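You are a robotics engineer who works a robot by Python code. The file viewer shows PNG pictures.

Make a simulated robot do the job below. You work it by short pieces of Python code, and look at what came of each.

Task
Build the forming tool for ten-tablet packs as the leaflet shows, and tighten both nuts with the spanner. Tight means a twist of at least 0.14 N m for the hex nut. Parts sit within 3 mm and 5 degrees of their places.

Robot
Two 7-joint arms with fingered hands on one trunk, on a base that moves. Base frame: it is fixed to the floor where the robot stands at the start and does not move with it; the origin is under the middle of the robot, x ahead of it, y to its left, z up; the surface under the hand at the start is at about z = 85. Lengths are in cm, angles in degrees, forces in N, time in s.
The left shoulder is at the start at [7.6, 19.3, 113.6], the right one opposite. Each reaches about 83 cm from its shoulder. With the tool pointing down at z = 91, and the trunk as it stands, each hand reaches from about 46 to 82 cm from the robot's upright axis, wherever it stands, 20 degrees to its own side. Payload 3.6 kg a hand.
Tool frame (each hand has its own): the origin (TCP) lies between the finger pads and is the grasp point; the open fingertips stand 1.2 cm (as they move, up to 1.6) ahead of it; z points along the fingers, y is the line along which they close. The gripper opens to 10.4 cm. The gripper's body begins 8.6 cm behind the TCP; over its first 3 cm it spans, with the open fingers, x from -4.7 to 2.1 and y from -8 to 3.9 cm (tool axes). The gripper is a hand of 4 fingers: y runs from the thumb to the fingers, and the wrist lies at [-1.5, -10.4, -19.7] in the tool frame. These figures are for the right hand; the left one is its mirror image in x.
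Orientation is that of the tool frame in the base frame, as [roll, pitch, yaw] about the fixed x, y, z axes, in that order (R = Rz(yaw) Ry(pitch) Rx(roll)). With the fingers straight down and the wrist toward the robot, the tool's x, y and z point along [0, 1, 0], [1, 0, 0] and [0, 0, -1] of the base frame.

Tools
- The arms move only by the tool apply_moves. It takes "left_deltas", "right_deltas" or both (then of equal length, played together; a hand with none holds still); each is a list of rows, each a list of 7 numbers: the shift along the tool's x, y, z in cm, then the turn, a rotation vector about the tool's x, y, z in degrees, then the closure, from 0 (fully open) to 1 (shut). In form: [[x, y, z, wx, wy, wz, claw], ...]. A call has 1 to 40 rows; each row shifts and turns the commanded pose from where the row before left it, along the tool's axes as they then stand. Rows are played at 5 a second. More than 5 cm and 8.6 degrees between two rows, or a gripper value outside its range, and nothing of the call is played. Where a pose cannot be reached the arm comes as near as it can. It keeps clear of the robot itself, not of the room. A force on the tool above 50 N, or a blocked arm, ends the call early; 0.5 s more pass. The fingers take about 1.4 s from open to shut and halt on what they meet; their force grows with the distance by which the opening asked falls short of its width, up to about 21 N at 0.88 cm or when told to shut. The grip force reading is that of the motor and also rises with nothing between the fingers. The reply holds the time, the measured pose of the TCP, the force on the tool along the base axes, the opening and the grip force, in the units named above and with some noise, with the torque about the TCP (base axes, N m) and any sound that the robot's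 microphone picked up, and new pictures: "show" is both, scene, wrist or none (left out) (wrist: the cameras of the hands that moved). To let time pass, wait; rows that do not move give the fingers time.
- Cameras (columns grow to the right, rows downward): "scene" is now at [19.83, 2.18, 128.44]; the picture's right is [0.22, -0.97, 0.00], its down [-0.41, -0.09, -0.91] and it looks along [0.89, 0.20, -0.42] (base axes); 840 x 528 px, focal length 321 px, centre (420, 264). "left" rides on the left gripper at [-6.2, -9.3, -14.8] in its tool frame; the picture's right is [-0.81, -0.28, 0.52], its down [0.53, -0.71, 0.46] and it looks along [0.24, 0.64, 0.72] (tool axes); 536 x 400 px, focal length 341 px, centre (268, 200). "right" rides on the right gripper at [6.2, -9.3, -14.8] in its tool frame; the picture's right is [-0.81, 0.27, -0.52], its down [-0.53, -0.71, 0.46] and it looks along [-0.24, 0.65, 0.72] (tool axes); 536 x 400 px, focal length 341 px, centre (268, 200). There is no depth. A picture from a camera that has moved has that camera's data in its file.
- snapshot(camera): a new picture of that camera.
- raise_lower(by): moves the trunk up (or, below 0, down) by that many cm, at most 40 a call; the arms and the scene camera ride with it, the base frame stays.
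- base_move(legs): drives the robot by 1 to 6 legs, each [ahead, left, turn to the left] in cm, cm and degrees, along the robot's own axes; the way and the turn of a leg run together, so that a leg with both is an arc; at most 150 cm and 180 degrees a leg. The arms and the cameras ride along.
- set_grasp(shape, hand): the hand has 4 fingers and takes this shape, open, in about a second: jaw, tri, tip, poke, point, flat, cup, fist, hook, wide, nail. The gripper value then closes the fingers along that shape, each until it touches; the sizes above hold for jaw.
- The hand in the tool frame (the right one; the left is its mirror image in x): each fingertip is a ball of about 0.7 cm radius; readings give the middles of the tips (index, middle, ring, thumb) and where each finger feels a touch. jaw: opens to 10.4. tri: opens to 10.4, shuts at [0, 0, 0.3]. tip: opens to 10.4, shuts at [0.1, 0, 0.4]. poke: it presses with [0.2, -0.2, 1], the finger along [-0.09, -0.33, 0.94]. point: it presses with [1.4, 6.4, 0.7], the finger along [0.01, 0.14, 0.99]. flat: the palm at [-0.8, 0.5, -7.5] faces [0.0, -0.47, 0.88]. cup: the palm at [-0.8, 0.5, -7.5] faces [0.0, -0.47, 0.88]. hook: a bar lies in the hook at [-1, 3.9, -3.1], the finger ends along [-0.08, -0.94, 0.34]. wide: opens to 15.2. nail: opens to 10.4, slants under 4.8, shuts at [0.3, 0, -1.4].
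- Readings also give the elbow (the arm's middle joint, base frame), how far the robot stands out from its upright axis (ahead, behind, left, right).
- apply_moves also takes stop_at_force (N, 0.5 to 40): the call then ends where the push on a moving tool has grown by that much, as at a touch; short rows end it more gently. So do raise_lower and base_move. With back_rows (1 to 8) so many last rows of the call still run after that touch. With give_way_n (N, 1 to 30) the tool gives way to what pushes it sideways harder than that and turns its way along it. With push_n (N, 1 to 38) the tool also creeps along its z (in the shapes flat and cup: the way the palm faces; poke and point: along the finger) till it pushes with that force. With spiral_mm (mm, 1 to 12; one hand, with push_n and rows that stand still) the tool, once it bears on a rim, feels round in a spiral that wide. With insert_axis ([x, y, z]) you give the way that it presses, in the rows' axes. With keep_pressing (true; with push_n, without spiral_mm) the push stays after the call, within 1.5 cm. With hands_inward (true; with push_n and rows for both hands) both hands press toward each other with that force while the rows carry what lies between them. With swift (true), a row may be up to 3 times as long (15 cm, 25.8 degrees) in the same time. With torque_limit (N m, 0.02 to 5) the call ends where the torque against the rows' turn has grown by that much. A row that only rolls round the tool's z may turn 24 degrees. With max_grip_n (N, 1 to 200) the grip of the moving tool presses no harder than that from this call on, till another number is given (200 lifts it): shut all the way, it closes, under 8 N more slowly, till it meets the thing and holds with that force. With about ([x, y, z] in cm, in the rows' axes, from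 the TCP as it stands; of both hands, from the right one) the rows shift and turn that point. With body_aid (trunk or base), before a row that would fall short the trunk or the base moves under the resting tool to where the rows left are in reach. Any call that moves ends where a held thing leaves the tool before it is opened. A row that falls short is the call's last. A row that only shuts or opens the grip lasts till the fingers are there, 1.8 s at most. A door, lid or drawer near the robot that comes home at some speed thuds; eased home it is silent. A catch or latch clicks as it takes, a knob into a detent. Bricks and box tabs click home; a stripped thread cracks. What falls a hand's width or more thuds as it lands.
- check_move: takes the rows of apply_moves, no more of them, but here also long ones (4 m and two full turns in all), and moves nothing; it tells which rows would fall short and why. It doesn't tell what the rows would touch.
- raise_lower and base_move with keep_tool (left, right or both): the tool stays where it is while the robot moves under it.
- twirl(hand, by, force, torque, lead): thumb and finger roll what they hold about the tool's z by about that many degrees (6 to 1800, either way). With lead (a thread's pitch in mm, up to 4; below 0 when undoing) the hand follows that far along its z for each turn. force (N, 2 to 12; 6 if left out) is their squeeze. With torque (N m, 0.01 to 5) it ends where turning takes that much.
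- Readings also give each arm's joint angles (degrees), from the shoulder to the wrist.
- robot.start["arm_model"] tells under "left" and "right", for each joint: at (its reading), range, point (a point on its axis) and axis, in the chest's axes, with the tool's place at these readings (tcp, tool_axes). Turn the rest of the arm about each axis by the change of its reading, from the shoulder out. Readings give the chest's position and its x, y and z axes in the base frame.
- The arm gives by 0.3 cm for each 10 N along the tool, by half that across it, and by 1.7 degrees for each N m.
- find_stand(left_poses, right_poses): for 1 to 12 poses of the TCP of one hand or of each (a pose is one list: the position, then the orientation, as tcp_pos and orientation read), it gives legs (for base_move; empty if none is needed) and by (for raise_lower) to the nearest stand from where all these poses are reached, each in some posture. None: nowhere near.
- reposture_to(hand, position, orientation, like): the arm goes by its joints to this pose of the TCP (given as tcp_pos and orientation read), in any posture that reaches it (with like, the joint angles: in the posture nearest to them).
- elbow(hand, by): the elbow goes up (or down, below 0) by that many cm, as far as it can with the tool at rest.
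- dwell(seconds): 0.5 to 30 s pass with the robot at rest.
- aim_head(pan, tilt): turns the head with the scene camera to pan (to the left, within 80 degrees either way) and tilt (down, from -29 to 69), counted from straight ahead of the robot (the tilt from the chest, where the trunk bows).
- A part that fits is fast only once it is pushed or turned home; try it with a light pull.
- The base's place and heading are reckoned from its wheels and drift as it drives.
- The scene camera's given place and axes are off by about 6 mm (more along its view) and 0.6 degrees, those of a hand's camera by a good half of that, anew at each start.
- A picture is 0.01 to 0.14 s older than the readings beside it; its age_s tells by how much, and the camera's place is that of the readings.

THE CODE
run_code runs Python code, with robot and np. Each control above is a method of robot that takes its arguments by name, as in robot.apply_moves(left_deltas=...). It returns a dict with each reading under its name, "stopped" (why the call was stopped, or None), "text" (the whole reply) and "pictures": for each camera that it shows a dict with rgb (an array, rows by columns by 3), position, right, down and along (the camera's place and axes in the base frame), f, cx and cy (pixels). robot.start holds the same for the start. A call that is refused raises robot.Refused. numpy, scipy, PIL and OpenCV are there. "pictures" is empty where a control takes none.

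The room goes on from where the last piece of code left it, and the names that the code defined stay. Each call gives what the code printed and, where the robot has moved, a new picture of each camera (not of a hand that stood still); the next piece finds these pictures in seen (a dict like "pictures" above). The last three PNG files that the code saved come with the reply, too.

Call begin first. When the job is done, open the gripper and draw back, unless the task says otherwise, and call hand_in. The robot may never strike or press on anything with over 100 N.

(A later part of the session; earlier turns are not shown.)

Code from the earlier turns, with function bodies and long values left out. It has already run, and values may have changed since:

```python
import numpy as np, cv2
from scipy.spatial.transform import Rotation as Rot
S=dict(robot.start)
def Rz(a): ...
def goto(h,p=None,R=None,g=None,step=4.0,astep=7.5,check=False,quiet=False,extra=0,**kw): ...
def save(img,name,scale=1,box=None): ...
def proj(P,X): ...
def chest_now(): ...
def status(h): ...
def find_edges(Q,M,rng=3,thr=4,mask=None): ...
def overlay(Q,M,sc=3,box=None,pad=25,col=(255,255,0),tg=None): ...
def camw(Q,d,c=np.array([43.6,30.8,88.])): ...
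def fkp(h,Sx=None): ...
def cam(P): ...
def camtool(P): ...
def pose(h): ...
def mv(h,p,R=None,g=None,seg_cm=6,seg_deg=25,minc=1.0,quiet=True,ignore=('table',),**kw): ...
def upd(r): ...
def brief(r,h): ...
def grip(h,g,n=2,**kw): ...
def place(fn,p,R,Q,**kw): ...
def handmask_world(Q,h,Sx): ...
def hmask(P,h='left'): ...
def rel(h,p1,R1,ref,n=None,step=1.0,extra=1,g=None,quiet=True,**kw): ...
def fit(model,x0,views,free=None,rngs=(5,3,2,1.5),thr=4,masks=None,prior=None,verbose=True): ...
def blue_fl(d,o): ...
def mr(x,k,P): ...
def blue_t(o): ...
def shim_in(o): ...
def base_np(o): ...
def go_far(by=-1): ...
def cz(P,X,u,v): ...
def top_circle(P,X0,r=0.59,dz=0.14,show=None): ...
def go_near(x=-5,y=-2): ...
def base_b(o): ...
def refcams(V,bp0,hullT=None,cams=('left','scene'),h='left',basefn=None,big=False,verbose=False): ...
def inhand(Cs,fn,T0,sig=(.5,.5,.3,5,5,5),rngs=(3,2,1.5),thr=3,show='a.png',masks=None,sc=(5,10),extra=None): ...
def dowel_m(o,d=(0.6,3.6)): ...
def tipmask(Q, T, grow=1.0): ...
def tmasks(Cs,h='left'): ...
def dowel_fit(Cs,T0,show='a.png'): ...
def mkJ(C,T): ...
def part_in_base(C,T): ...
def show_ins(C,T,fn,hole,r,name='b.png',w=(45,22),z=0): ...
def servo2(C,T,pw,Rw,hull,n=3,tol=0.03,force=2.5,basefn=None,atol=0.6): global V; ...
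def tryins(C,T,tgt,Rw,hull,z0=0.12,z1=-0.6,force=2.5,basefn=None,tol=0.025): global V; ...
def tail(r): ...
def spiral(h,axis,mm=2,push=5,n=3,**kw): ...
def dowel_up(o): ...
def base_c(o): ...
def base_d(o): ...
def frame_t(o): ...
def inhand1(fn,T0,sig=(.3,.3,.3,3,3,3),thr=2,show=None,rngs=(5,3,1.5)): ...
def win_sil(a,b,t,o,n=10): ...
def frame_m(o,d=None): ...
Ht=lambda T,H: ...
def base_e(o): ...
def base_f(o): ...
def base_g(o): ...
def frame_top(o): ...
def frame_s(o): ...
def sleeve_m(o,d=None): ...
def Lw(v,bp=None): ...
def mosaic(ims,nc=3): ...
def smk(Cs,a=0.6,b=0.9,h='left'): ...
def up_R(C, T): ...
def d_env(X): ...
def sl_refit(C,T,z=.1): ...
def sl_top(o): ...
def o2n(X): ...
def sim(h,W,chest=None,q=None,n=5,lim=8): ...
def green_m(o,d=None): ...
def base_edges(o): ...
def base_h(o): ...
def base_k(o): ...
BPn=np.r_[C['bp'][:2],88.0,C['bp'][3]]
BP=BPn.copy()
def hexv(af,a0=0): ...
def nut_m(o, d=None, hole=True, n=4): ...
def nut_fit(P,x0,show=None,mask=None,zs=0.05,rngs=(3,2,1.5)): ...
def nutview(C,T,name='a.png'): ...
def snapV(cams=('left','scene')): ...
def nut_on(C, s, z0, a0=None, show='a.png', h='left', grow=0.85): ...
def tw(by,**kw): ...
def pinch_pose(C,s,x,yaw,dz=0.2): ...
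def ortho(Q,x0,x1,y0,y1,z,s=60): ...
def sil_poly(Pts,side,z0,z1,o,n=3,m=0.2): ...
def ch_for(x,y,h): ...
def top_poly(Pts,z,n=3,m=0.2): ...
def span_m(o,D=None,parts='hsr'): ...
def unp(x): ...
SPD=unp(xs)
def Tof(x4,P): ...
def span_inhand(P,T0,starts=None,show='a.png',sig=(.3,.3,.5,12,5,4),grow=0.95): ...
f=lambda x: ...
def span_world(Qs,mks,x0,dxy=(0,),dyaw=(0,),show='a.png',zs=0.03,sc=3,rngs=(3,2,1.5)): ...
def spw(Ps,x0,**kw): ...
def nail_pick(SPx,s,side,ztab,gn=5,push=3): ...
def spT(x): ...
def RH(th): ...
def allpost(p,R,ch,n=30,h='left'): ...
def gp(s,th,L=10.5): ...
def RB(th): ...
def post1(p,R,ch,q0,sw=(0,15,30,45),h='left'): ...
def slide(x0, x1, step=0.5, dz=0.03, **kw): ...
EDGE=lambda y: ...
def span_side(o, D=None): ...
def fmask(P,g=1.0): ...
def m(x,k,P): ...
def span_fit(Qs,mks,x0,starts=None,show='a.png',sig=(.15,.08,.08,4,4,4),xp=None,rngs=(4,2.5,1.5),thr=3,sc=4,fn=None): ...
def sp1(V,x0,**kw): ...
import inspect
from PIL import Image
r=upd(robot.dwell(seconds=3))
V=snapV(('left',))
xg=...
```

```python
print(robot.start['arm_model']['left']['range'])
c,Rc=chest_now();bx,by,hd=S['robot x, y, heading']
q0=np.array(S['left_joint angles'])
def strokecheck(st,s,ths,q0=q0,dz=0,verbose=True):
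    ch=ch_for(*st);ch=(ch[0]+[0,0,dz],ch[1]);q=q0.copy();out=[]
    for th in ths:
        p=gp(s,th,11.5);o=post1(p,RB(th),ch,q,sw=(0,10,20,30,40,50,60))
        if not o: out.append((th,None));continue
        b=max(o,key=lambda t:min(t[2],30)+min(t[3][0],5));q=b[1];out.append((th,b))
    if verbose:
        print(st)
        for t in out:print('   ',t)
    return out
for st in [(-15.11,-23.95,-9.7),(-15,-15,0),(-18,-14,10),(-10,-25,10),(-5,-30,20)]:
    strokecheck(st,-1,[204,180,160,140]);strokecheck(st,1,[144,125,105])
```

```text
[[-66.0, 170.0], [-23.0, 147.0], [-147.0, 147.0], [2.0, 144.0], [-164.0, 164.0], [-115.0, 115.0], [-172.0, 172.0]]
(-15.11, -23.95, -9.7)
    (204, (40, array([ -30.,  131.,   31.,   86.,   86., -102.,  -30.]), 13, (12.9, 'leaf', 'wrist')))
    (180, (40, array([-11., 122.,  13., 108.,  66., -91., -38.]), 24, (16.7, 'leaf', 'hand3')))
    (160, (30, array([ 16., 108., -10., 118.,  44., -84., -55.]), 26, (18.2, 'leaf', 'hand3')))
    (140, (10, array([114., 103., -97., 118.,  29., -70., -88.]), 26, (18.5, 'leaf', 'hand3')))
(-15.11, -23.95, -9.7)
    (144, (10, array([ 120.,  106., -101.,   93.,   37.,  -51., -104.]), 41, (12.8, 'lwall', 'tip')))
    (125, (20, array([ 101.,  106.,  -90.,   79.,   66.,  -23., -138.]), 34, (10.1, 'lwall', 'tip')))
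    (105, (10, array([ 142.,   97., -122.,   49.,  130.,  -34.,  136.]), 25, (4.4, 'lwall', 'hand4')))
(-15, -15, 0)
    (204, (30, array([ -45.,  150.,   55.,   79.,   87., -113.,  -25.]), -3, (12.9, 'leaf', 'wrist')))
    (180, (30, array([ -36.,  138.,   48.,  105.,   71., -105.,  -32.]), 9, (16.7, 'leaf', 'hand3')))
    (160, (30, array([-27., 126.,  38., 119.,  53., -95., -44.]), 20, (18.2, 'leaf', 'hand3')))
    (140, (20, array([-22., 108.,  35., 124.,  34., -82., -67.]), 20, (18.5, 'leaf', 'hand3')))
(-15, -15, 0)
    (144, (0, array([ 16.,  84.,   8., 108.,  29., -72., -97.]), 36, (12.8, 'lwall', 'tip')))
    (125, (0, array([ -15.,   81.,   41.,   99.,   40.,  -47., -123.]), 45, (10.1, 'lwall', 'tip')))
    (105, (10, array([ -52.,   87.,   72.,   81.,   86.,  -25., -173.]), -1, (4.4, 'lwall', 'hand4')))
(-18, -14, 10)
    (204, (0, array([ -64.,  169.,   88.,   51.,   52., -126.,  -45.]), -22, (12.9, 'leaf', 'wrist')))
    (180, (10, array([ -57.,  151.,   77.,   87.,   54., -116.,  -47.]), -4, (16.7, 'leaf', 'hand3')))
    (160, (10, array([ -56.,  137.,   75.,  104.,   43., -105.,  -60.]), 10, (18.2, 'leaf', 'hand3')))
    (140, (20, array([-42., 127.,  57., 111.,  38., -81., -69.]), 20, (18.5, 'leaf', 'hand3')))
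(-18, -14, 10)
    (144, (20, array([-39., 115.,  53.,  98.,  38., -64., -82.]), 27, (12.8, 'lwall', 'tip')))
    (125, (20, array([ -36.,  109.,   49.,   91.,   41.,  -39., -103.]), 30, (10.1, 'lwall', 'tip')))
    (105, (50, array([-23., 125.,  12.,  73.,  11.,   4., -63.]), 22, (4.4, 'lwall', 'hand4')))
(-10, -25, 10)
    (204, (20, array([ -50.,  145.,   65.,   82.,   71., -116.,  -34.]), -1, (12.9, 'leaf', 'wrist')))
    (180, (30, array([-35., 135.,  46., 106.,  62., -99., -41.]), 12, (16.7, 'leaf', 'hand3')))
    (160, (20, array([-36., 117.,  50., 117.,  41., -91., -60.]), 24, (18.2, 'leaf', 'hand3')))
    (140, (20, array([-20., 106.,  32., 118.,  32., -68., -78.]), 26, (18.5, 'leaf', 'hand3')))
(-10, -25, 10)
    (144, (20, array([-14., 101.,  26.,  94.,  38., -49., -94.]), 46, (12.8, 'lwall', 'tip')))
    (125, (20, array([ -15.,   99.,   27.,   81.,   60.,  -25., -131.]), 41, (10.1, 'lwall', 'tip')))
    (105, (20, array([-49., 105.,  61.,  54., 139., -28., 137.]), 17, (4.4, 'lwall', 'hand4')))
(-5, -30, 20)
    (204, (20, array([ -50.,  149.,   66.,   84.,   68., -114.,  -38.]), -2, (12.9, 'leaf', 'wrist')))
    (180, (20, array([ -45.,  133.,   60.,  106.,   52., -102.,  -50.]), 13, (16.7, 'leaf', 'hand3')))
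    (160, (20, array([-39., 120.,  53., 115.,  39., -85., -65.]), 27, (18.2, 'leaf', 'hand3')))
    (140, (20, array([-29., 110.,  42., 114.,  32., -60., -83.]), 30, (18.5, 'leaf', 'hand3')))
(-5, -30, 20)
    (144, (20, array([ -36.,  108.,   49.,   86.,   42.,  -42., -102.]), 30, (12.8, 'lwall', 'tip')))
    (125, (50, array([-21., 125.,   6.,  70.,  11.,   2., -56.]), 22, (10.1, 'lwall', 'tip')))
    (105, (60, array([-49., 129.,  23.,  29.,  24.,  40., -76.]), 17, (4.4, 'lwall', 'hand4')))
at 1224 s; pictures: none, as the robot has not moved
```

```python
def hand_for(O,th,x=None):
    t,Rs=spT(xg if x is None else x);R=Rz(th+180)@Rs.T;return np.array(O,float)-R@t,R
def jawO(s,th,back,z=5.86,lat=0):
    jd=th+180+SPD['off'];return Lw([0,s*7.6,z])+Rz(jd)@np.array([-back,lat,0])
def sp_now(x=None):
    p,R=pose('left');t,Rs=spT(xg if x is None else x);return p+R@t,Rot.from_matrix(R@Rs).as_euler('xyz',degrees=True)
print(BP,BPn,sp_now())
p,R=pose('left')
W=[(p+[0,0,7.5],R),hand_for(jawO(-1,204,4.5,6.2),204)]
sim('left',W,n=8,lim=14)
r=grip('left',1.0,n=3,max_grip_n=16)
V=snapV(('left',)); xg=sp1(V,xg,rngs=(2.5,1.5,1.2),show=None)
r=goto('left',p+[0,0,7.5],R,step=0.7);status('left')
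V=snapV(('left',)); xg=sp1(V,xg,rngs=(2.5,1.5,1.2))
```

```text
[43.28 32.19 88.    3.35] [43.28 32.19 88.    3.35] (array([43.22,  7.28, 86.61]), array([  2.75,   1.46, -32.97]))
[33.2 13.  94.1] [ -9. 127.  15. 135.  51. -90. -35.] err 0.0 jm 9 {'table': (1.6, 'tip')}
[30.  16.4 93.9] [ -23.  131.   28.   98.   91. -101.  -21.] err 0.0 jm 14 {'table': (3.7, 'hand3')}
left fk [33.18 13.04 86.61] [-89.86   0.06 -32.29] F [0.3, -0.4, -0.2] T [0.05, 0.04, 0.02] open 0.01 gf 16.0 touch [[-0.92, 0.03, 0.32], [0.79, 0.21, 0.4], None, [-0.06, -0.31, 0.3]] stopped None []
score 36 grip [ 0.02 -0.06  0.38] rpy [ 2.59  2.16 -0.69] sd [0.01 0.03 0.05 0.62 0.16 0.24] jaw in tool [11.52  0.1   0.43]
left fk [33.12 13.08 94.04] [-89.91   0.07 -32.35] F [0.3, 0.6, -0.6] T [0.05, 0.02, -0.03] open 0.04 gf 16.3 touch [[-0.96, 0.09, 0.25], [1.1, 0.09, 0.34], None, [-0.01, -0.38, 0.31]] stopped None []
  q [-8.7, 126.8, 14.7, 134.7, 51.4, -89.7, -34.9] elbow [14.54, 15.5, 123.31] {'leaf': (19.6, 'tip'), 'lwall': (38.3, 'elbow'), 'bwall': (60.9, 'tip'), 'table': (5.2, 'hand3')}
score 20 grip [ 0.   -0.01  0.32] rpy [ 6.92  2.12 -0.46] sd [0.02 0.03 0.05 0.82 0.14 0.23] jaw in tool [11.51  0.12  0.4 ]
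at 1227 s; pictures: scene, left, a.png
```

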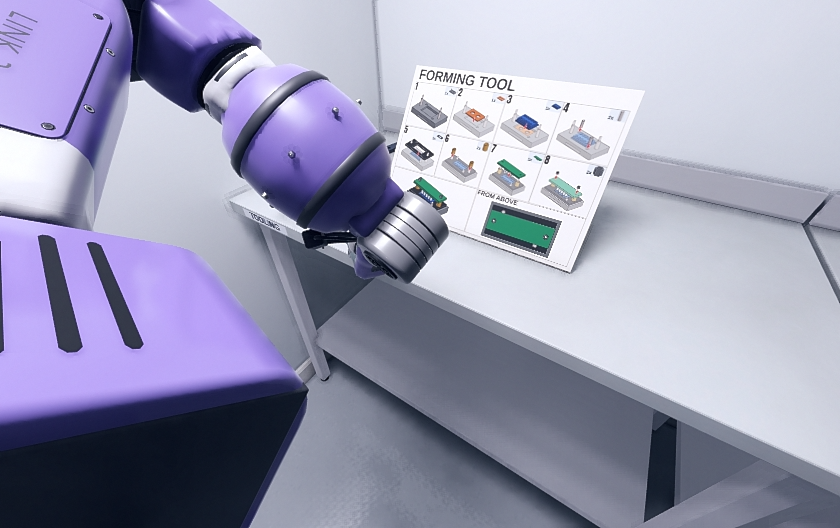

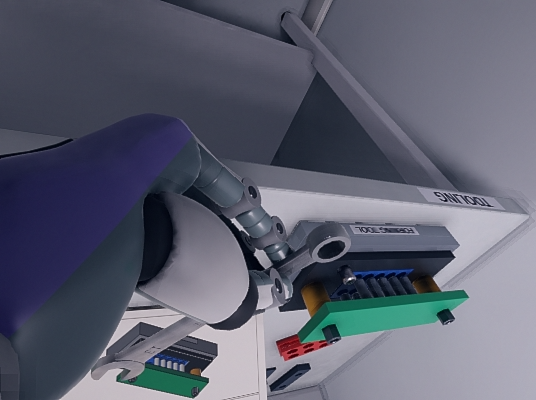

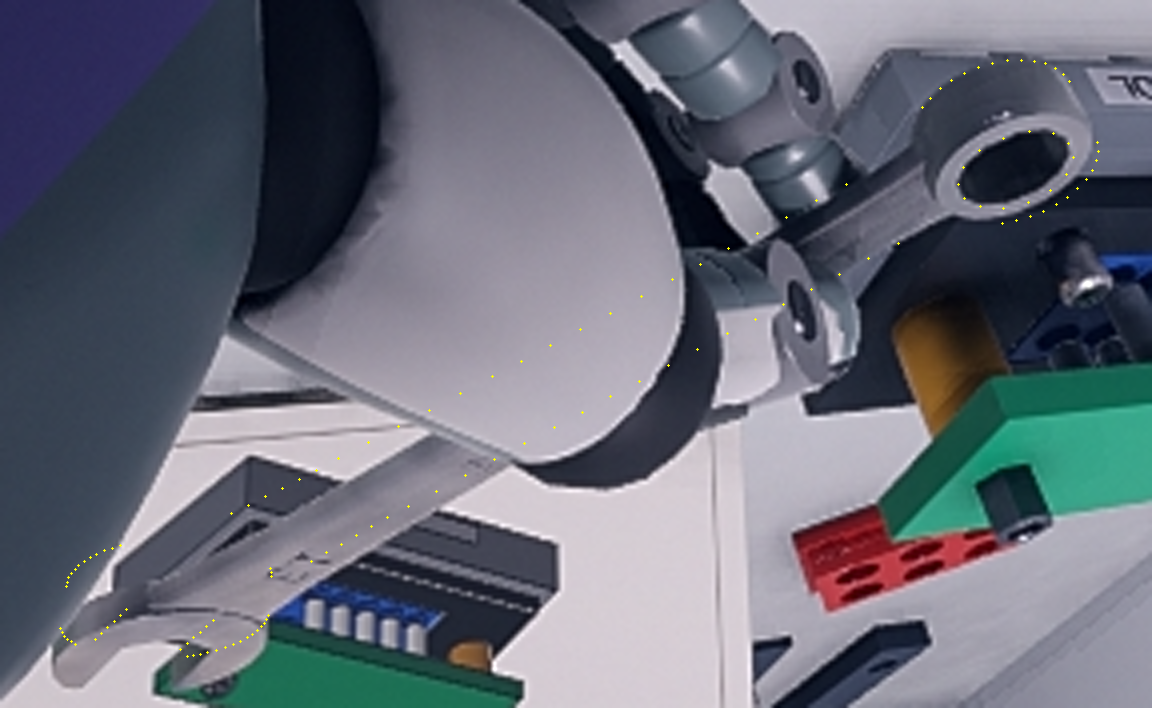

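```python
ST=[np.array([0,0,0,0,d,0]) for d in(-1.5,-0.75,0,0.75,1.5)]
xg=sp1(V,np.array([0,-0.04,0.38,1,-0.3,0.1]),starts=ST,rngs=(2.5,1.5,1.2),show='b.png')
p1,R1=hand_for(jawO(-1,204,4.5,6.2),204)
r=mv('left',p1,R1,step=1.0,astep=3,stop_at_force=4,quiet=False);status('left')
V=snapV(('left','scene')); xg=sp1(V,xg,starts=ST,rngs=(2.5,1.5,1.2))
```

```text
score 56 grip [ 0.07 -0.02  0.42] rpy [ 2.47 -0.56 -1.14] sd [0.01 0.03 0.05 0.33 0.11 0.2 ] jaw in tool [11.57 -0.41  0.39]
left fk [30.02 16.51 93.96] [-92.41   0.51  25.24] F [0.6, -1.3, -1.3] T [-0.05, 0.06, 0.0] open 0.0 gf 16.1 touch [[-0.86, 0.08, 0.27], [0.8, 0.16, 0.43], None, [-0.02, -0.33, 0.35]] stopped None []
  q [-23.0, 132.3, 26.5, 96.3, 92.6, -100.8, -22.5] elbow [18.87, 12.26, 121.52] {'leaf': (16.2, 'wrist'), 'lwall': (41.6, 'elbow'), 'bwall': (52.8, 'wrist'), 'table': (3.6, 'hand3')}
score 46 grip [ 0.01 -0.03  0.4 ] rpy [ 1.57  0.16 -0.62] sd [0.01 0.03 0.05 0.5  0.13 0.22] jaw in tool [11.51 -0.27  0.47]
at 1232 s; pictures: scene, left, b.png, a.png
```

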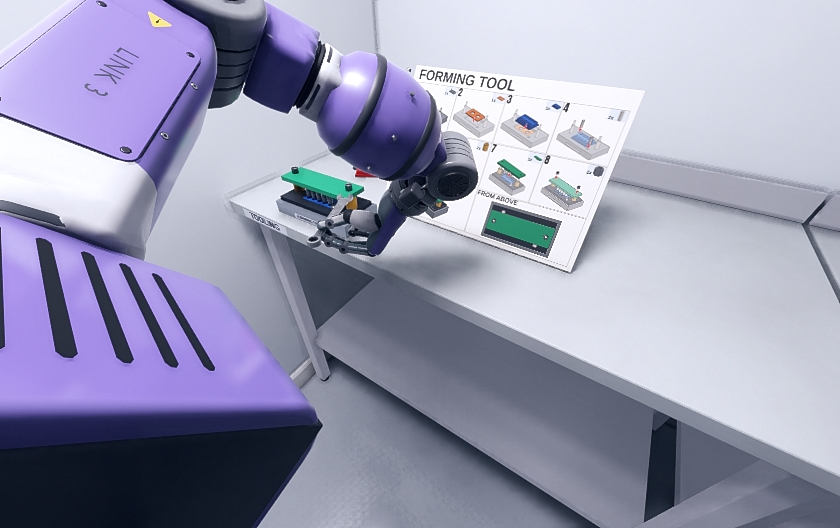

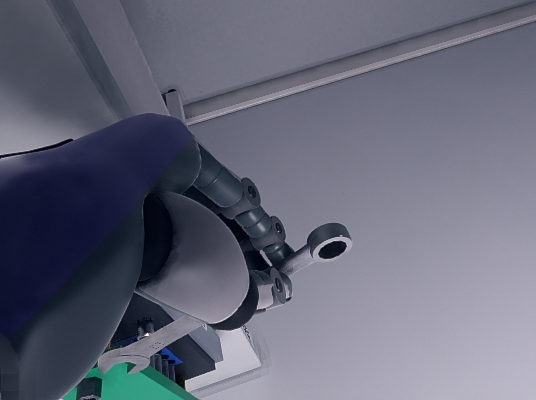

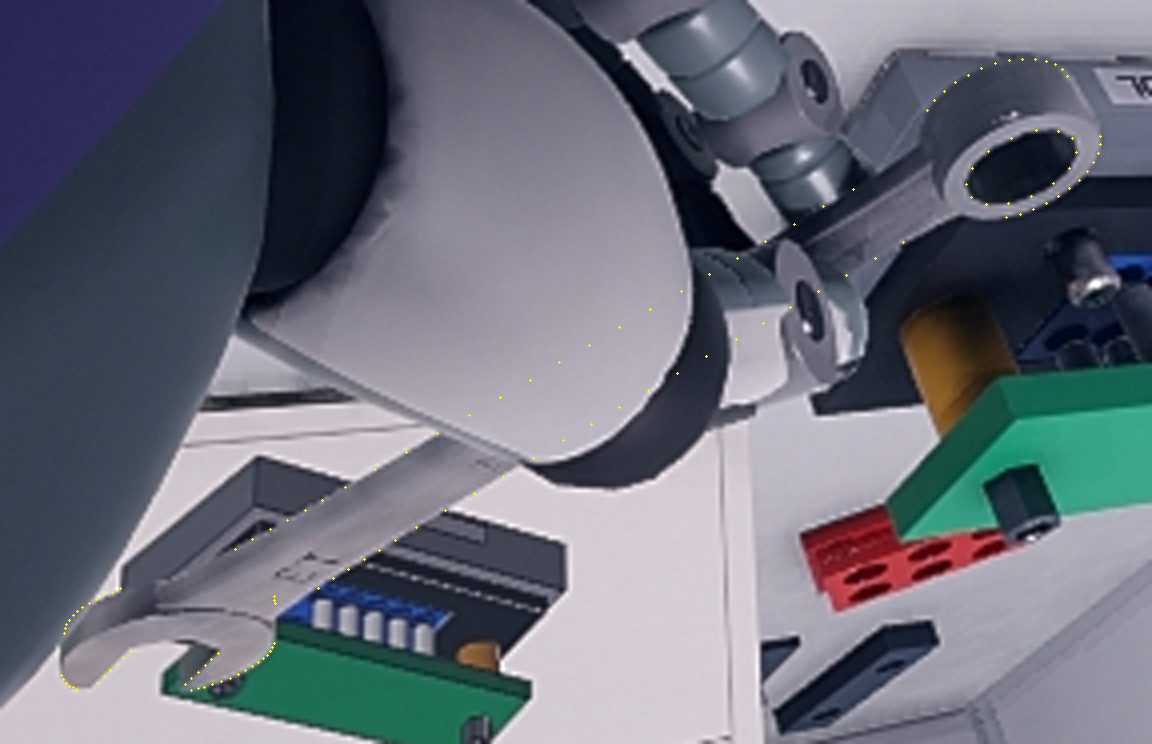

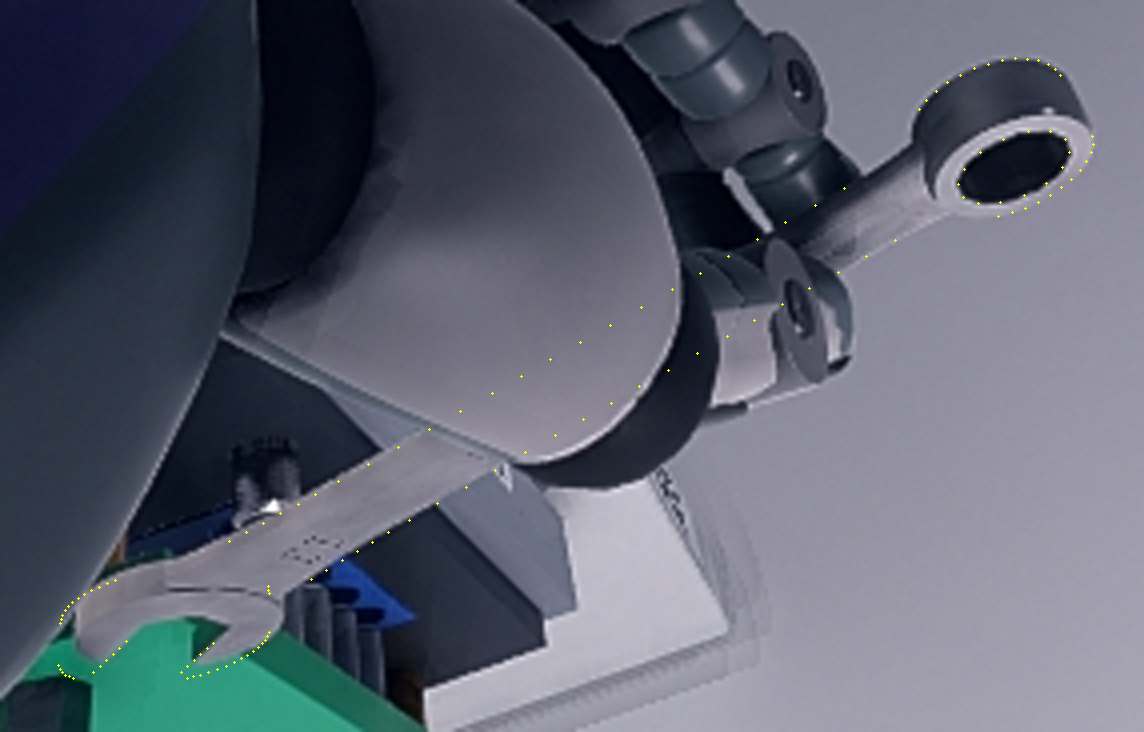

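```python
ST2=[np.array([0,0,0,0,d,e]) for d in(-1,0,1,2) for e in (-2,0,2,4)]
xg=sp1(V,xg,starts=ST2,rngs=(2.5,1.5,1.2))
Image.fromarray(V['scene']['rgb'][150:270,265:405]).resize((1120,960),Image.LANCZOS).save('b.png')
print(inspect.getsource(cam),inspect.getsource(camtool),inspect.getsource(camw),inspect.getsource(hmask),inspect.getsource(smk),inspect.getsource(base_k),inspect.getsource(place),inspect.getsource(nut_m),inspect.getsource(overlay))
```

```text
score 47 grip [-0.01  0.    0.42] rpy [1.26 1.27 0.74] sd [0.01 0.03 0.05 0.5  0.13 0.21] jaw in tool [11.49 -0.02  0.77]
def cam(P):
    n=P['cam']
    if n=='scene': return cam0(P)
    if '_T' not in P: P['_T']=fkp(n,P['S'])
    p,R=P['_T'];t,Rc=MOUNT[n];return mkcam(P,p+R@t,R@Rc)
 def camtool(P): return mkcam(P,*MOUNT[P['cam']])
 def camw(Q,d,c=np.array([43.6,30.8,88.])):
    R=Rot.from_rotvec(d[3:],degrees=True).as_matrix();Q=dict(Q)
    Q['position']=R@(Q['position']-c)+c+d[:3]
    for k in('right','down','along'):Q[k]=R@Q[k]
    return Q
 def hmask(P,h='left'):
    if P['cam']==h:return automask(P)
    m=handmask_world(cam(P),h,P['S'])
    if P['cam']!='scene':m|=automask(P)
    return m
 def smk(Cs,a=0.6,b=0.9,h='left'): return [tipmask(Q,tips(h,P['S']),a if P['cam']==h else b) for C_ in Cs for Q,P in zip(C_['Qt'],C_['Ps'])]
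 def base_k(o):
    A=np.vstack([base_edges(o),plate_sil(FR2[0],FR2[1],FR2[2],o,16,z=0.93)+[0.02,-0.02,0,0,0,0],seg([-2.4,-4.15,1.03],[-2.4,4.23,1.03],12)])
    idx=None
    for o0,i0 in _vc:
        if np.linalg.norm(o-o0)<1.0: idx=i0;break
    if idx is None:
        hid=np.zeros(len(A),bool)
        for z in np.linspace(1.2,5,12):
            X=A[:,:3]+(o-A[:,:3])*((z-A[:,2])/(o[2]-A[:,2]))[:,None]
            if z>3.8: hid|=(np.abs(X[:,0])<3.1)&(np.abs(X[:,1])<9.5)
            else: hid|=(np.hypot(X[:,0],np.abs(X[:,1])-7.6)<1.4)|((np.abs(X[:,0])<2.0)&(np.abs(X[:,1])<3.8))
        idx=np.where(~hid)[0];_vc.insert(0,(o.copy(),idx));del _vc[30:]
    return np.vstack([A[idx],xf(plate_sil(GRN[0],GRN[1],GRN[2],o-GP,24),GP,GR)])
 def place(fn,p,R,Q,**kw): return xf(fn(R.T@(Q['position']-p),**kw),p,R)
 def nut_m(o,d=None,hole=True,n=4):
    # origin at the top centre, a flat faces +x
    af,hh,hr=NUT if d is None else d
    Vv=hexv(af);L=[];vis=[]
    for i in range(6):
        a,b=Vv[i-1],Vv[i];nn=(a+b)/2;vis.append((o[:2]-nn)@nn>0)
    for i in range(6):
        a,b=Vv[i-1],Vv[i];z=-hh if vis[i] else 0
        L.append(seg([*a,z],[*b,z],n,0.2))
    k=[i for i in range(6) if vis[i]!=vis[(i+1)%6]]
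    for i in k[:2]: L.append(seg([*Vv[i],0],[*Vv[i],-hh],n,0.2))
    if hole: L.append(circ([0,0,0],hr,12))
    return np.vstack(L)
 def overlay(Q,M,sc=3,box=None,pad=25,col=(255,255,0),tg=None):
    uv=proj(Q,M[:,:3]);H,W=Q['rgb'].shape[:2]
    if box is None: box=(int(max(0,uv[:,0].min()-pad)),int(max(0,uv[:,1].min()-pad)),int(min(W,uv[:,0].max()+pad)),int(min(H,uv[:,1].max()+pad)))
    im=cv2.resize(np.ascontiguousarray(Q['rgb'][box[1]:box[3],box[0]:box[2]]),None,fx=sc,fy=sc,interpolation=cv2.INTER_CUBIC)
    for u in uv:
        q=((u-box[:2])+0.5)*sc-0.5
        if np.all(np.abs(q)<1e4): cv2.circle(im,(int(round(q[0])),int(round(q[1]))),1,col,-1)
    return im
at 1232 s; pictures: a.png, b.png
```

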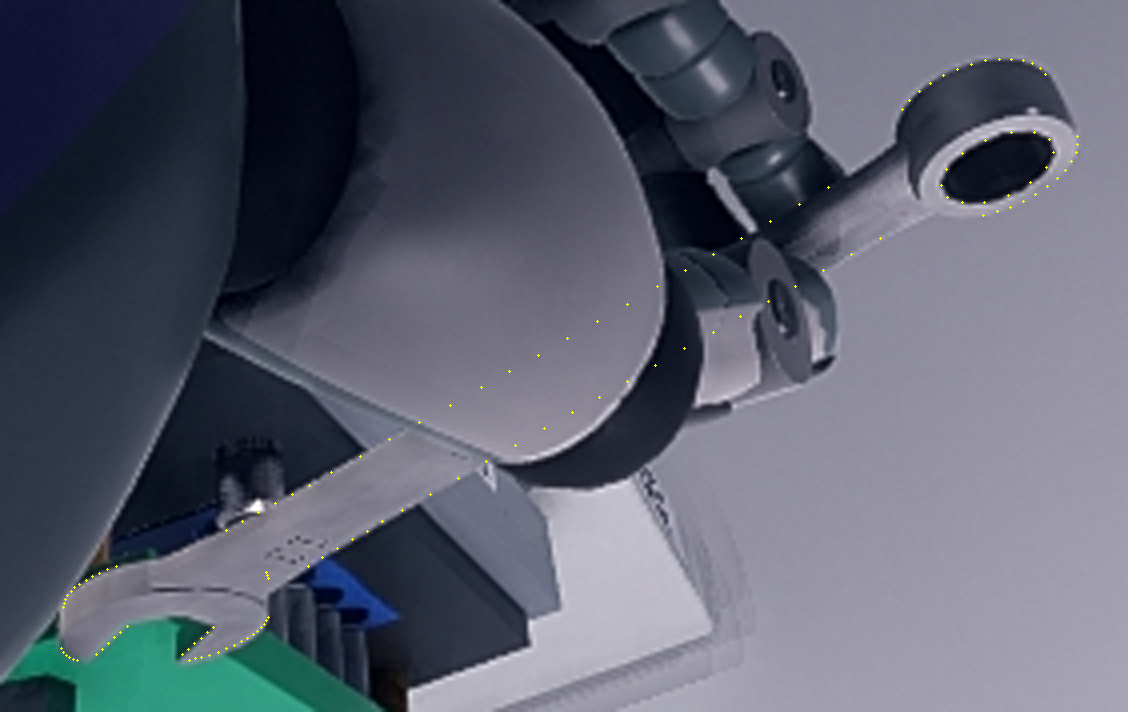

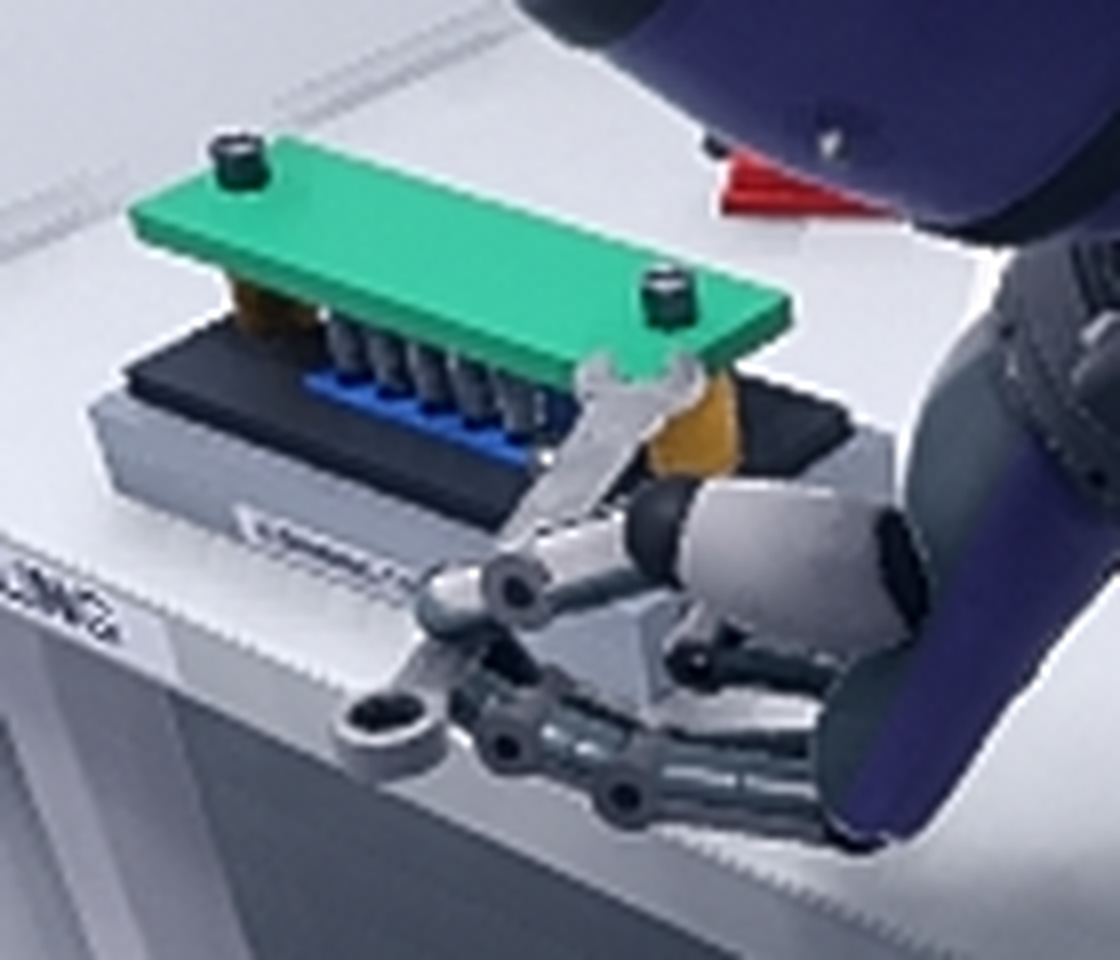

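```python
JX=dict(bp=np.array([43.6,32.0,88.0,3.2]),cw=np.zeros(6),a={-1:6.5,1:6.5})
def jfit(V,s,show='a.png',starts=None,rngs=(3,2,1.5),cams=('left','scene'),fitnut=True,coarse_=False,sb=0.15,store=True,wide=False):
    global xg
    Ps=[V[c] for c in cams];p,R=fkp('left',Ps[0]['S'])
    def cm(x,k): return cam(Ps[k]) if Ps[k]['cam']=='left' else camw(cam(Ps[k]),x[4:10])
    def spW(x):
        t,Rs=spT(x[10:16]);return p+R@t,R@Rs
    x0=np.r_[JX['bp'],JX['cw'],xg,JX['a'][s]]
    mk=[]
    for k,P in enumerate(Ps):
        mk.append(fmask(P) if P['cam']=='left' else handmask_world(cm(x0,k),'left',P['S']))
    def parts(x,k):
        Q=cm(x,k);O,Rs=spW(x)
        return Q,[place(base_k,x[:3],Rz(x[3]),Q),place(nut_m,Lw([0,s*7.6,6.18],x[:4]),Rz(x[3]+x[16]),Q,hole=False),place(nut_m,Lw([0,-s*7.6,6.18],x[:4]),Rz(x[3]+JX['a'][-s]),Q,hole=False),place(span_side,O,Rs,Q)]
    def keep(x,k):
        Q,L=parts(x,k);O,Rs=spW(x);H,W=Q['rgb'].shape[:2];m=np.zeros((H,W),np.uint8)
        for poly in([(-15.9,-1.3),(-1,-1.1),(-1,0.7),(-15.9,0.9)],):
            pts=np.array([[a,b,z] for a,b in poly for z in(0,-0.5)])@Rs.T+O;cv2.fillConvexPoly(m,cv2.convexHull(proj(Q,pts).astype(np.int32)),1)
        for sg in(1,-1):
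            h2=np.vstack([SPD['ho']*[1,sg],[[0.95,sg*SPD['gap']],[-0.4,sg*SPD['gap']]]])@Rz(SPD['off'])[:2,:2].T
            pts=np.array([[a,b,z] for a,b in h2 for z in(0,-0.58)])@Rs.T+O;cv2.fillConvexPoly(m,cv2.convexHull(proj(Q,pts).round().astype(np.int32)),1)
        m=cv2.dilate(m,np.ones((3,3),np.uint8));o=[]
        for j,M in enumerate(L):
            u=proj(Q,M[:,:3]).round().astype(int);ins=(u[:,0]>=0)&(u[:,0]<W)&(u[:,1]>=0)&(u[:,1]<H)
            ok=ins&((m[np.clip(u[:,1],0,H-1),np.clip(u[:,0],0,W-1)]==0)|(j==3));o.append(ok)
        return np.concatenate(o)
    best=None
    sig=np.r_[sb,sb,0.12,0.3 if sb<0.2 else 0.6,[.15]*3,[.2]*3,(.15,.08,.08,4,4,4),4 if fitnut else 0.01]
    for d in (starts or [np.zeros(6)]):
        x=x0.copy();x[10:16]+=d;K=[keep(x,k) for k in range(len(Ps))]
        def model(x,k,P):
            Q,L=parts(x,k);M=np.vstack(L);return Q,(M[K[k]] if len(M)==len(K[k]) else M[:0])
        x=fit(model,x,Ps,masks=mk,rngs=rngs,thr=3,prior=lambda x:0.4*(x-x0)/sig,verbose=False);sc=0
        for k in range(len(Ps)):
            Q,M=model(x,k,None);tg,n,ok=find_edges(Q,M,1.5,3,mk[k]);e=((proj(Q,M[:,:3])-tg)*n).sum(1)[ok];sc+=np.exp(-(e/0.5)**2).sum()
        if best is None or sc>best[0]:best=(sc,x,K,fit.sd)
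    sc,x,K,sd=best;O,Rs=spW(x);e=Rot.from_matrix(Rs).as_euler('xyz',degrees=True);jd=e[2]+SPD['off']
    dn=Rz(-jd)@(Lw([0,s*7.6,0],x[:4])-O);mis=((x[3]+x[16])-(jd+90)+30)%60-30
    print('score %.0f'%sc,'bp',x[:4],'cw',x[4:10],'\n xg',x[10:16],'nut a %.1f (sd %.1f)'%(x[16],sd[16]),'\n spanner rpy',e,'theta %.1f'%((e[2]-180)%360),'| nut ahead %.2f left %.2f, jaw top z %.2f, nut-jaw angle %.1f'%(dn[0],dn[1],O[2]-x[2],mis))
    if store: JX['bp']=x[:4].copy();JX['cw']=x[4:10].copy();xg=x[10:16].copy();JX['a'][s]=x[16]
    JX.update(O=O,Rs=Rs,dn=dn,mis=mis,jd=jd,hand=(p,R))
    if show:
        ims=[]
        for k in range(len(Ps)):
            Q,L=parts(x,k);M=np.vstack(L)[K[k]]
            if wide: ims.append(overlay(Q,M,3 if Q['cam']=='left' else 7,pad=8));continue
            u=proj(Q,(O+Lw([0,s*7.6,5.5],x[:4]))/2).astype(int);w=50 if Q['cam']=='left' else 25;H,W=Q['rgb'].shape[:2]
            u=np.clip(u,w,[W-w,H-w]);box=(u[0]-w,u[1]-w,u[0]+w,u[1]+w)
            ims+=[overlay(Q,M,300//w,box),overlay(Q,M[:1]*0+[[1e3,1e3,1e3,1,0,0]],300//w,box)]
        save(mosaic(ims,1 if wide else 2),show)
    return x
x=jfit(V,-1,rngs=(6,4,2.5,1.5),sb=0.5,wide=True,fitnut=False,show='b.png')
x=jfit(V,-1,sb=0.3,fitnut=False)
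```

```text
score 236 bp [43.14 32.15 87.93  3.42] cw [-0.08 -0.01  0.07 -0.09  0.01 -0.22] 
 xg [-0.01 -0.    0.4   0.48  1.3   0.79] nut a 6.5 (sd 0.0) 
 spanner rpy [-1.92  1.85 25.98] theta 206.0 | nut ahead 4.27 left -0.50, jaw top z 5.90, nut-jaw angle -1.8
score 260 bp [43.   32.03 88.08  3.25] cw [-0.13 -0.05  0.16  0.   -0.02 -0.22] 
 xg [-0.01 -0.    0.41  1.34  1.28  0.78] nut a 6.5 (sd 0.0) 
 spanner rpy [-1.06  1.83 25.96] theta 206.0 | nut ahead 4.06 left -0.49, jaw top z 5.76, nut-jaw angle -2.0
at 1232 s; pictures: b.png, a.png
```

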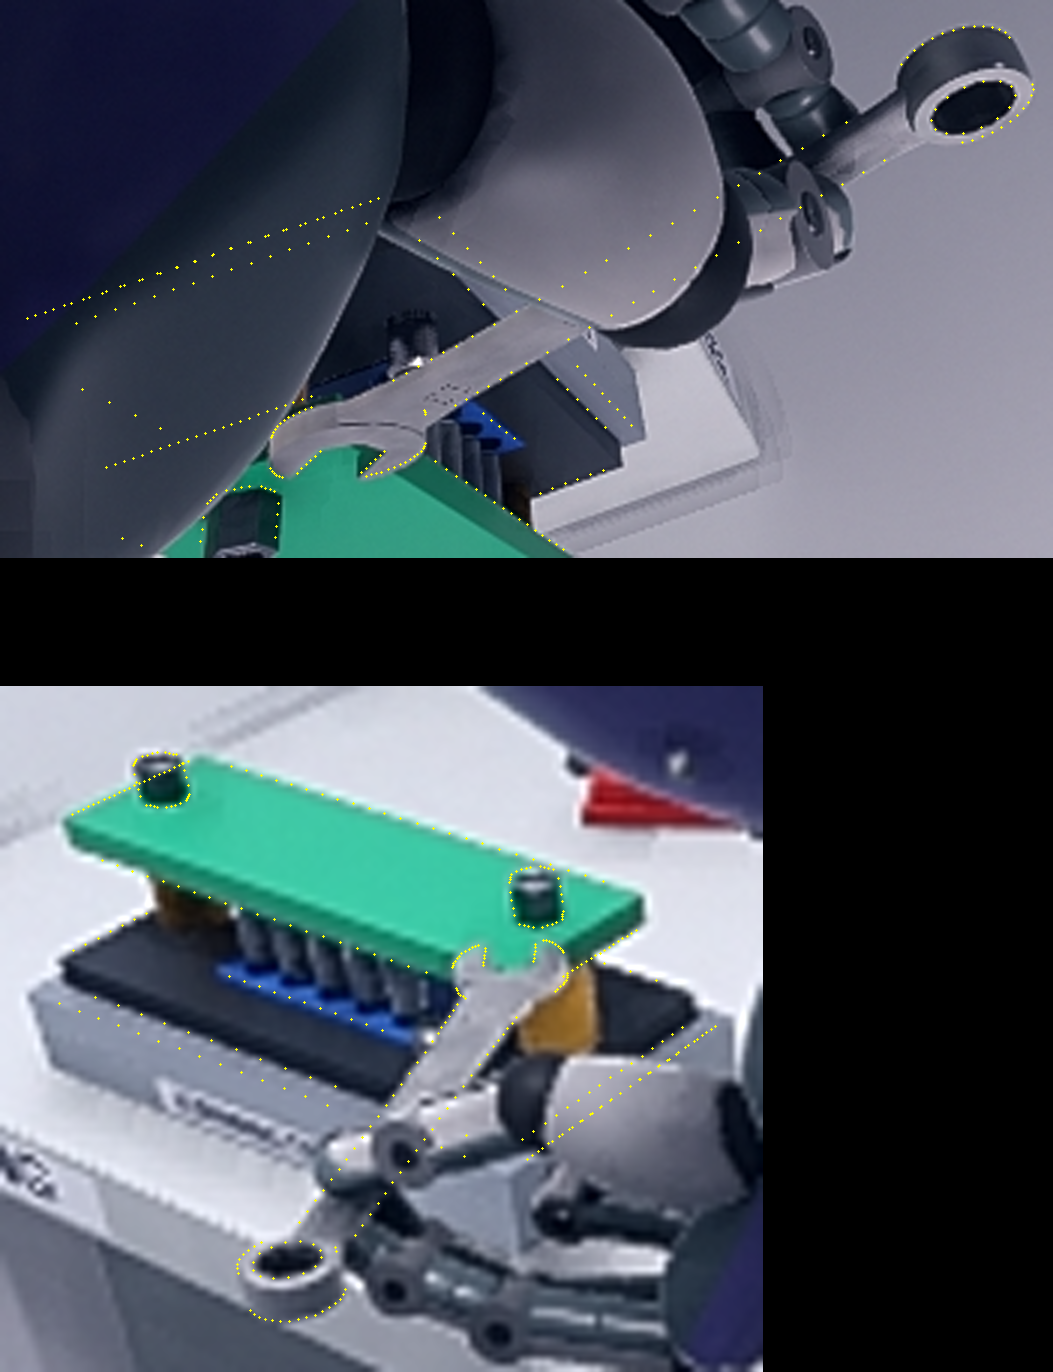

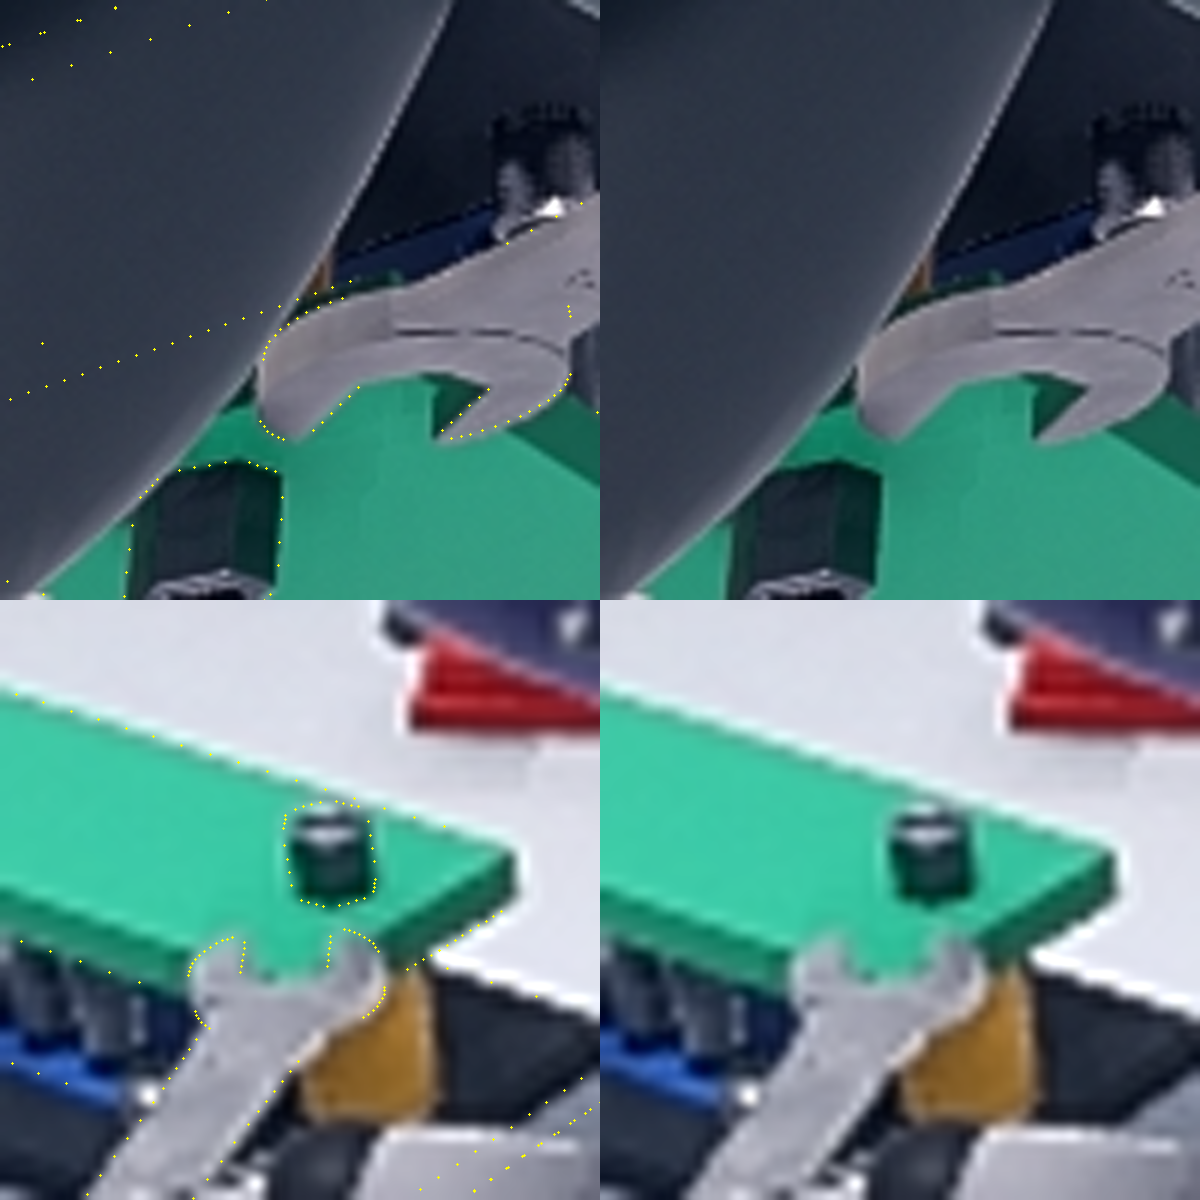

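```python
def align(s,back,z=5.92,lat=0,dang=0,level=True,n=None,step=0.3,saf=2.5):
    # move the spanner (as last fitted) so that the nut lies 'back' ahead of the jaw's seat
    p,R=JX['hand'];O,Rs=JX['O'],JX['Rs'];e=Rot.from_matrix(Rs).as_euler('xyz',degrees=True)
    jd=JX['jd']+JX['mis']+dang;psi=jd-SPD['off']
    O1=Lw([0,s*7.6,z],JX['bp'])+Rz(jd)@np.array([-back,lat,0])
    Rs1=Rz(psi) if level else Rz(psi-e[2])@Rs
    D=Rs1@Rs.T;p1=O1+D@(p-O);R1=D@R
    r=rel('left',p1,R1,(p,R),step=step,n=n,extra=2,stop_at_force=saf,quiet=False);return r
r=align(-1,2.1)
V=snapV(('left','scene'))
ST3=[np.array([0,0,0,0,d,e]) for d,e in((0,0),(-1,0),(1,0),(0,1),(0,-1),(-1.5,-1))]
x=jfit(V,-1,starts=ST3)
```

```text
left fk [31.52 17.82 93.67] [-91.43  -1.23  22.93] F [0.7, -0.9, 0.2] T [-0.06, 0.01, 0.0] open 0.0 gf 15.9 touch [[-0.82, 0.1, 0.24], [0.9, 0.18, 0.39], None, [-0.02, -0.25, 0.24]] stopped None []
score 261 bp [42.96 31.92 88.07  3.17] cw [-0.15 -0.07  0.13 -0.08 -0.2  -0.39] 
 xg [ 0.02  0.01  0.43  2.03 -0.08 -0.2 ] nut a 6.5 (sd 3.1) 
 spanner rpy [ 0.6  -1.32 22.73] theta 202.7 | nut ahead 2.10 left 0.24, jaw top z 6.12, nut-jaw angle 1.1
at 1234 s; pictures: scene, left, a.png
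```

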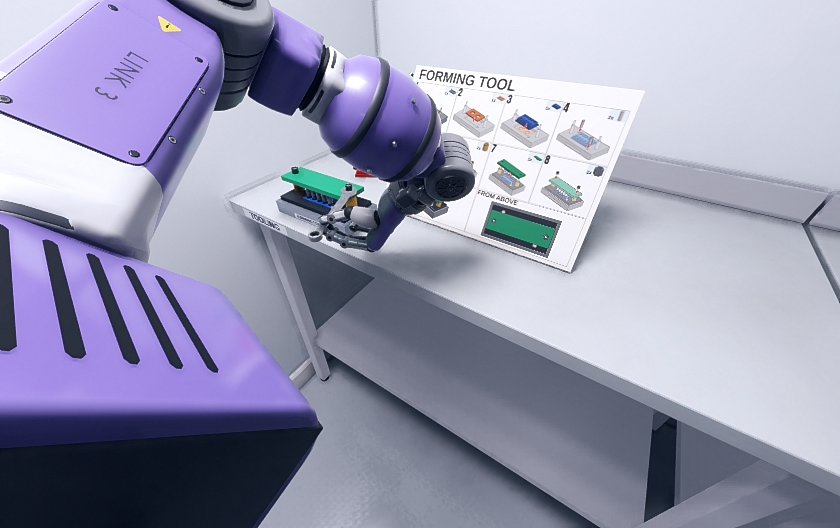

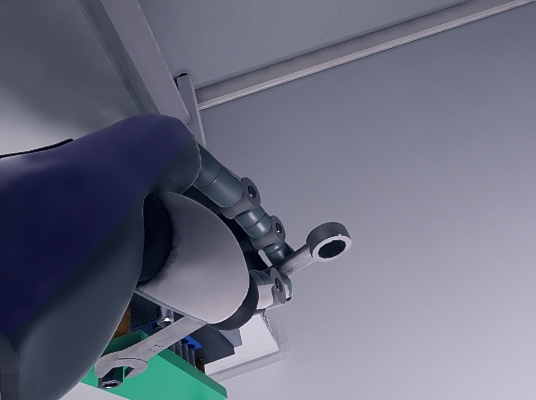

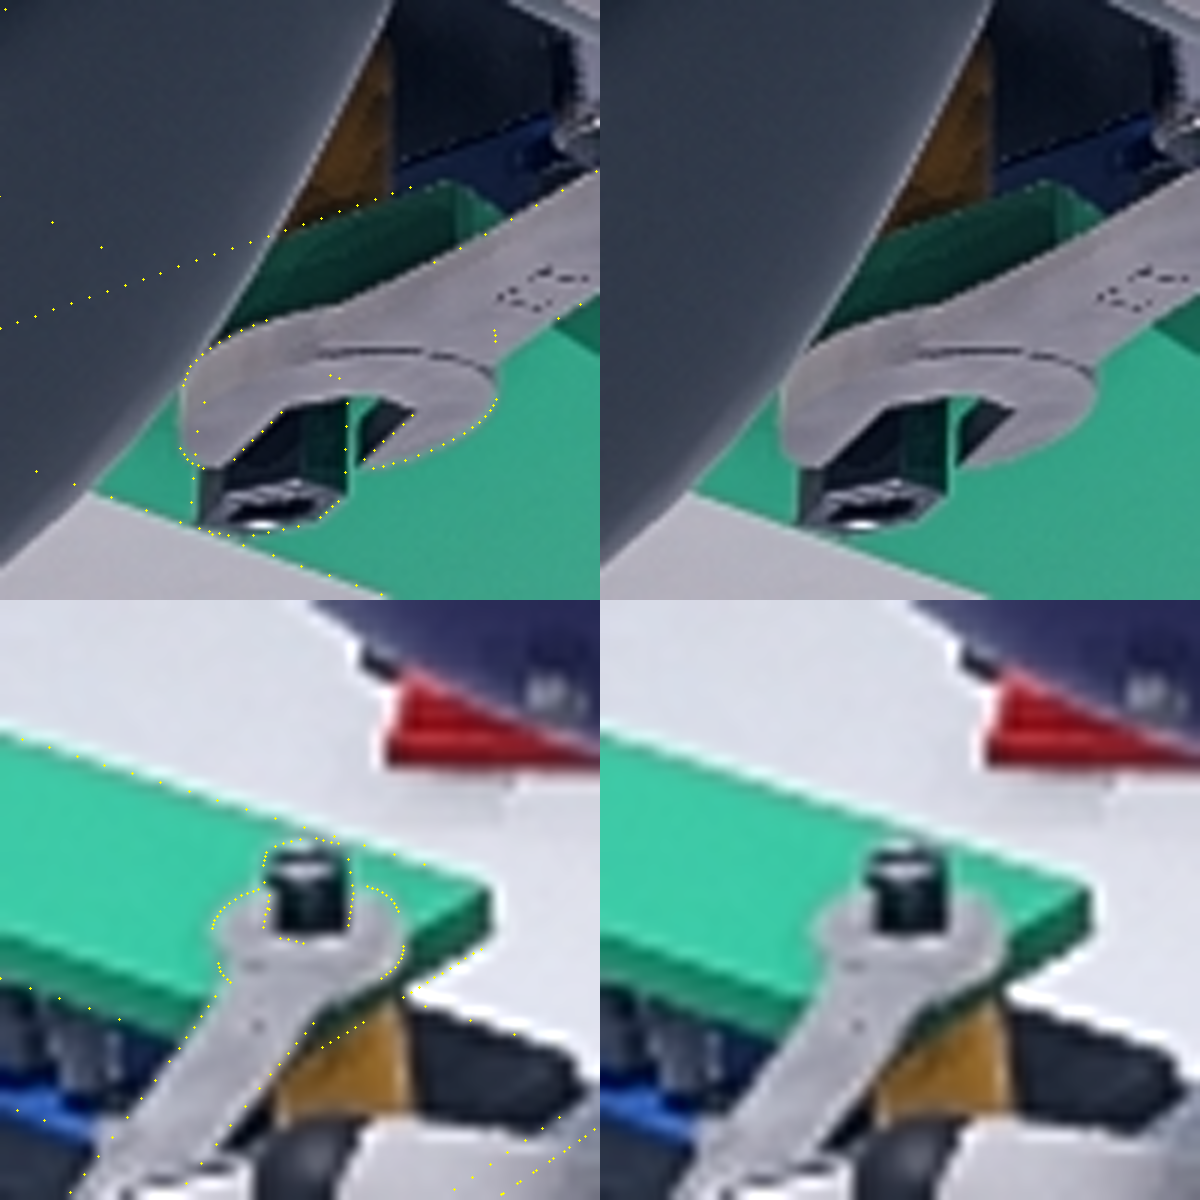

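```python
for i in range(4):
    r=upd(robot.dwell(seconds=0.7))
    V=snapV(('left','scene'));x=jfit(V,-1,starts=ST3,show=None);print(S['left_fingertips'],S['left_grip_force'])
```

```text
score 262 bp [42.94 31.9  88.08  3.13] cw [-0.15 -0.07  0.13 -0.12 -0.28 -0.48] 
 xg [ 0.02  0.02  0.45  2.25 -0.17 -0.33] nut a 6.7 (sd 3.3) 
 spanner rpy [ 0.83 -1.41 22.6 ] theta 202.6 | nut ahead 2.06 left 0.23, jaw top z 6.12, nut-jaw angle 1.4
[[-0.84, 0.56, 0.38], [0.87, 0.64, 0.34], [2.45, -0.41, -6.62], [-0.02, -0.86, 0.29]] 16.2
score 261 bp [42.93 31.86 88.09  3.1 ] cw [-0.14 -0.08  0.13 -0.15 -0.33 -0.52] 
 xg [ 0.03  0.04  0.47  2.29 -0.22 -0.42] nut a 6.3 (sd 3.3) 
 spanner rpy [ 0.87 -1.46 22.52] theta 202.5 | nut ahead 2.02 left 0.22, jaw top z 6.11, nut-jaw angle 1.1
[[-0.84, 0.56, 0.38], [0.87, 0.64, 0.34], [2.45, -0.41, -6.62], [-0.02, -0.86, 0.29]] 15.9
score 262 bp [42.93 31.85 88.09  3.07] cw [-0.14 -0.08  0.13 -0.17 -0.36 -0.56] 
 xg [ 0.03  0.04  0.48  2.31 -0.24 -0.45] nut a 5.9 (sd 3.3) 
 spanner rpy [ 0.89 -1.48 22.48] theta 202.5 | nut ahead 2.00 left 0.21, jaw top z 6.10, nut-jaw angle 0.7
[[-0.84, 0.56, 0.38], [0.87, 0.64, 0.34], [2.45, -0.41, -6.62], [-0.02, -0.86, 0.29]] 15.8
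score 261 bp [42.92 31.83 88.1   3.05] cw [-0.13 -0.09  0.13 -0.19 -0.37 -0.58] 
 xg [ 0.03  0.04  0.49  2.32 -0.25 -0.48] nut a 5.8 (sd 3.3) 
 spanner rpy [ 0.9  -1.49 22.46] theta 202.5 | nut ahead 1.98 left 0.20, jaw top z 6.09, nut-jaw angle 0.6
[[-0.84, 0.56, 0.38], [0.87, 0.64, 0.34], [2.45, -0.41, -6.62], [-0.02, -0.86, 0.29]] 16.1
at 1237 s; pictures: scene
```

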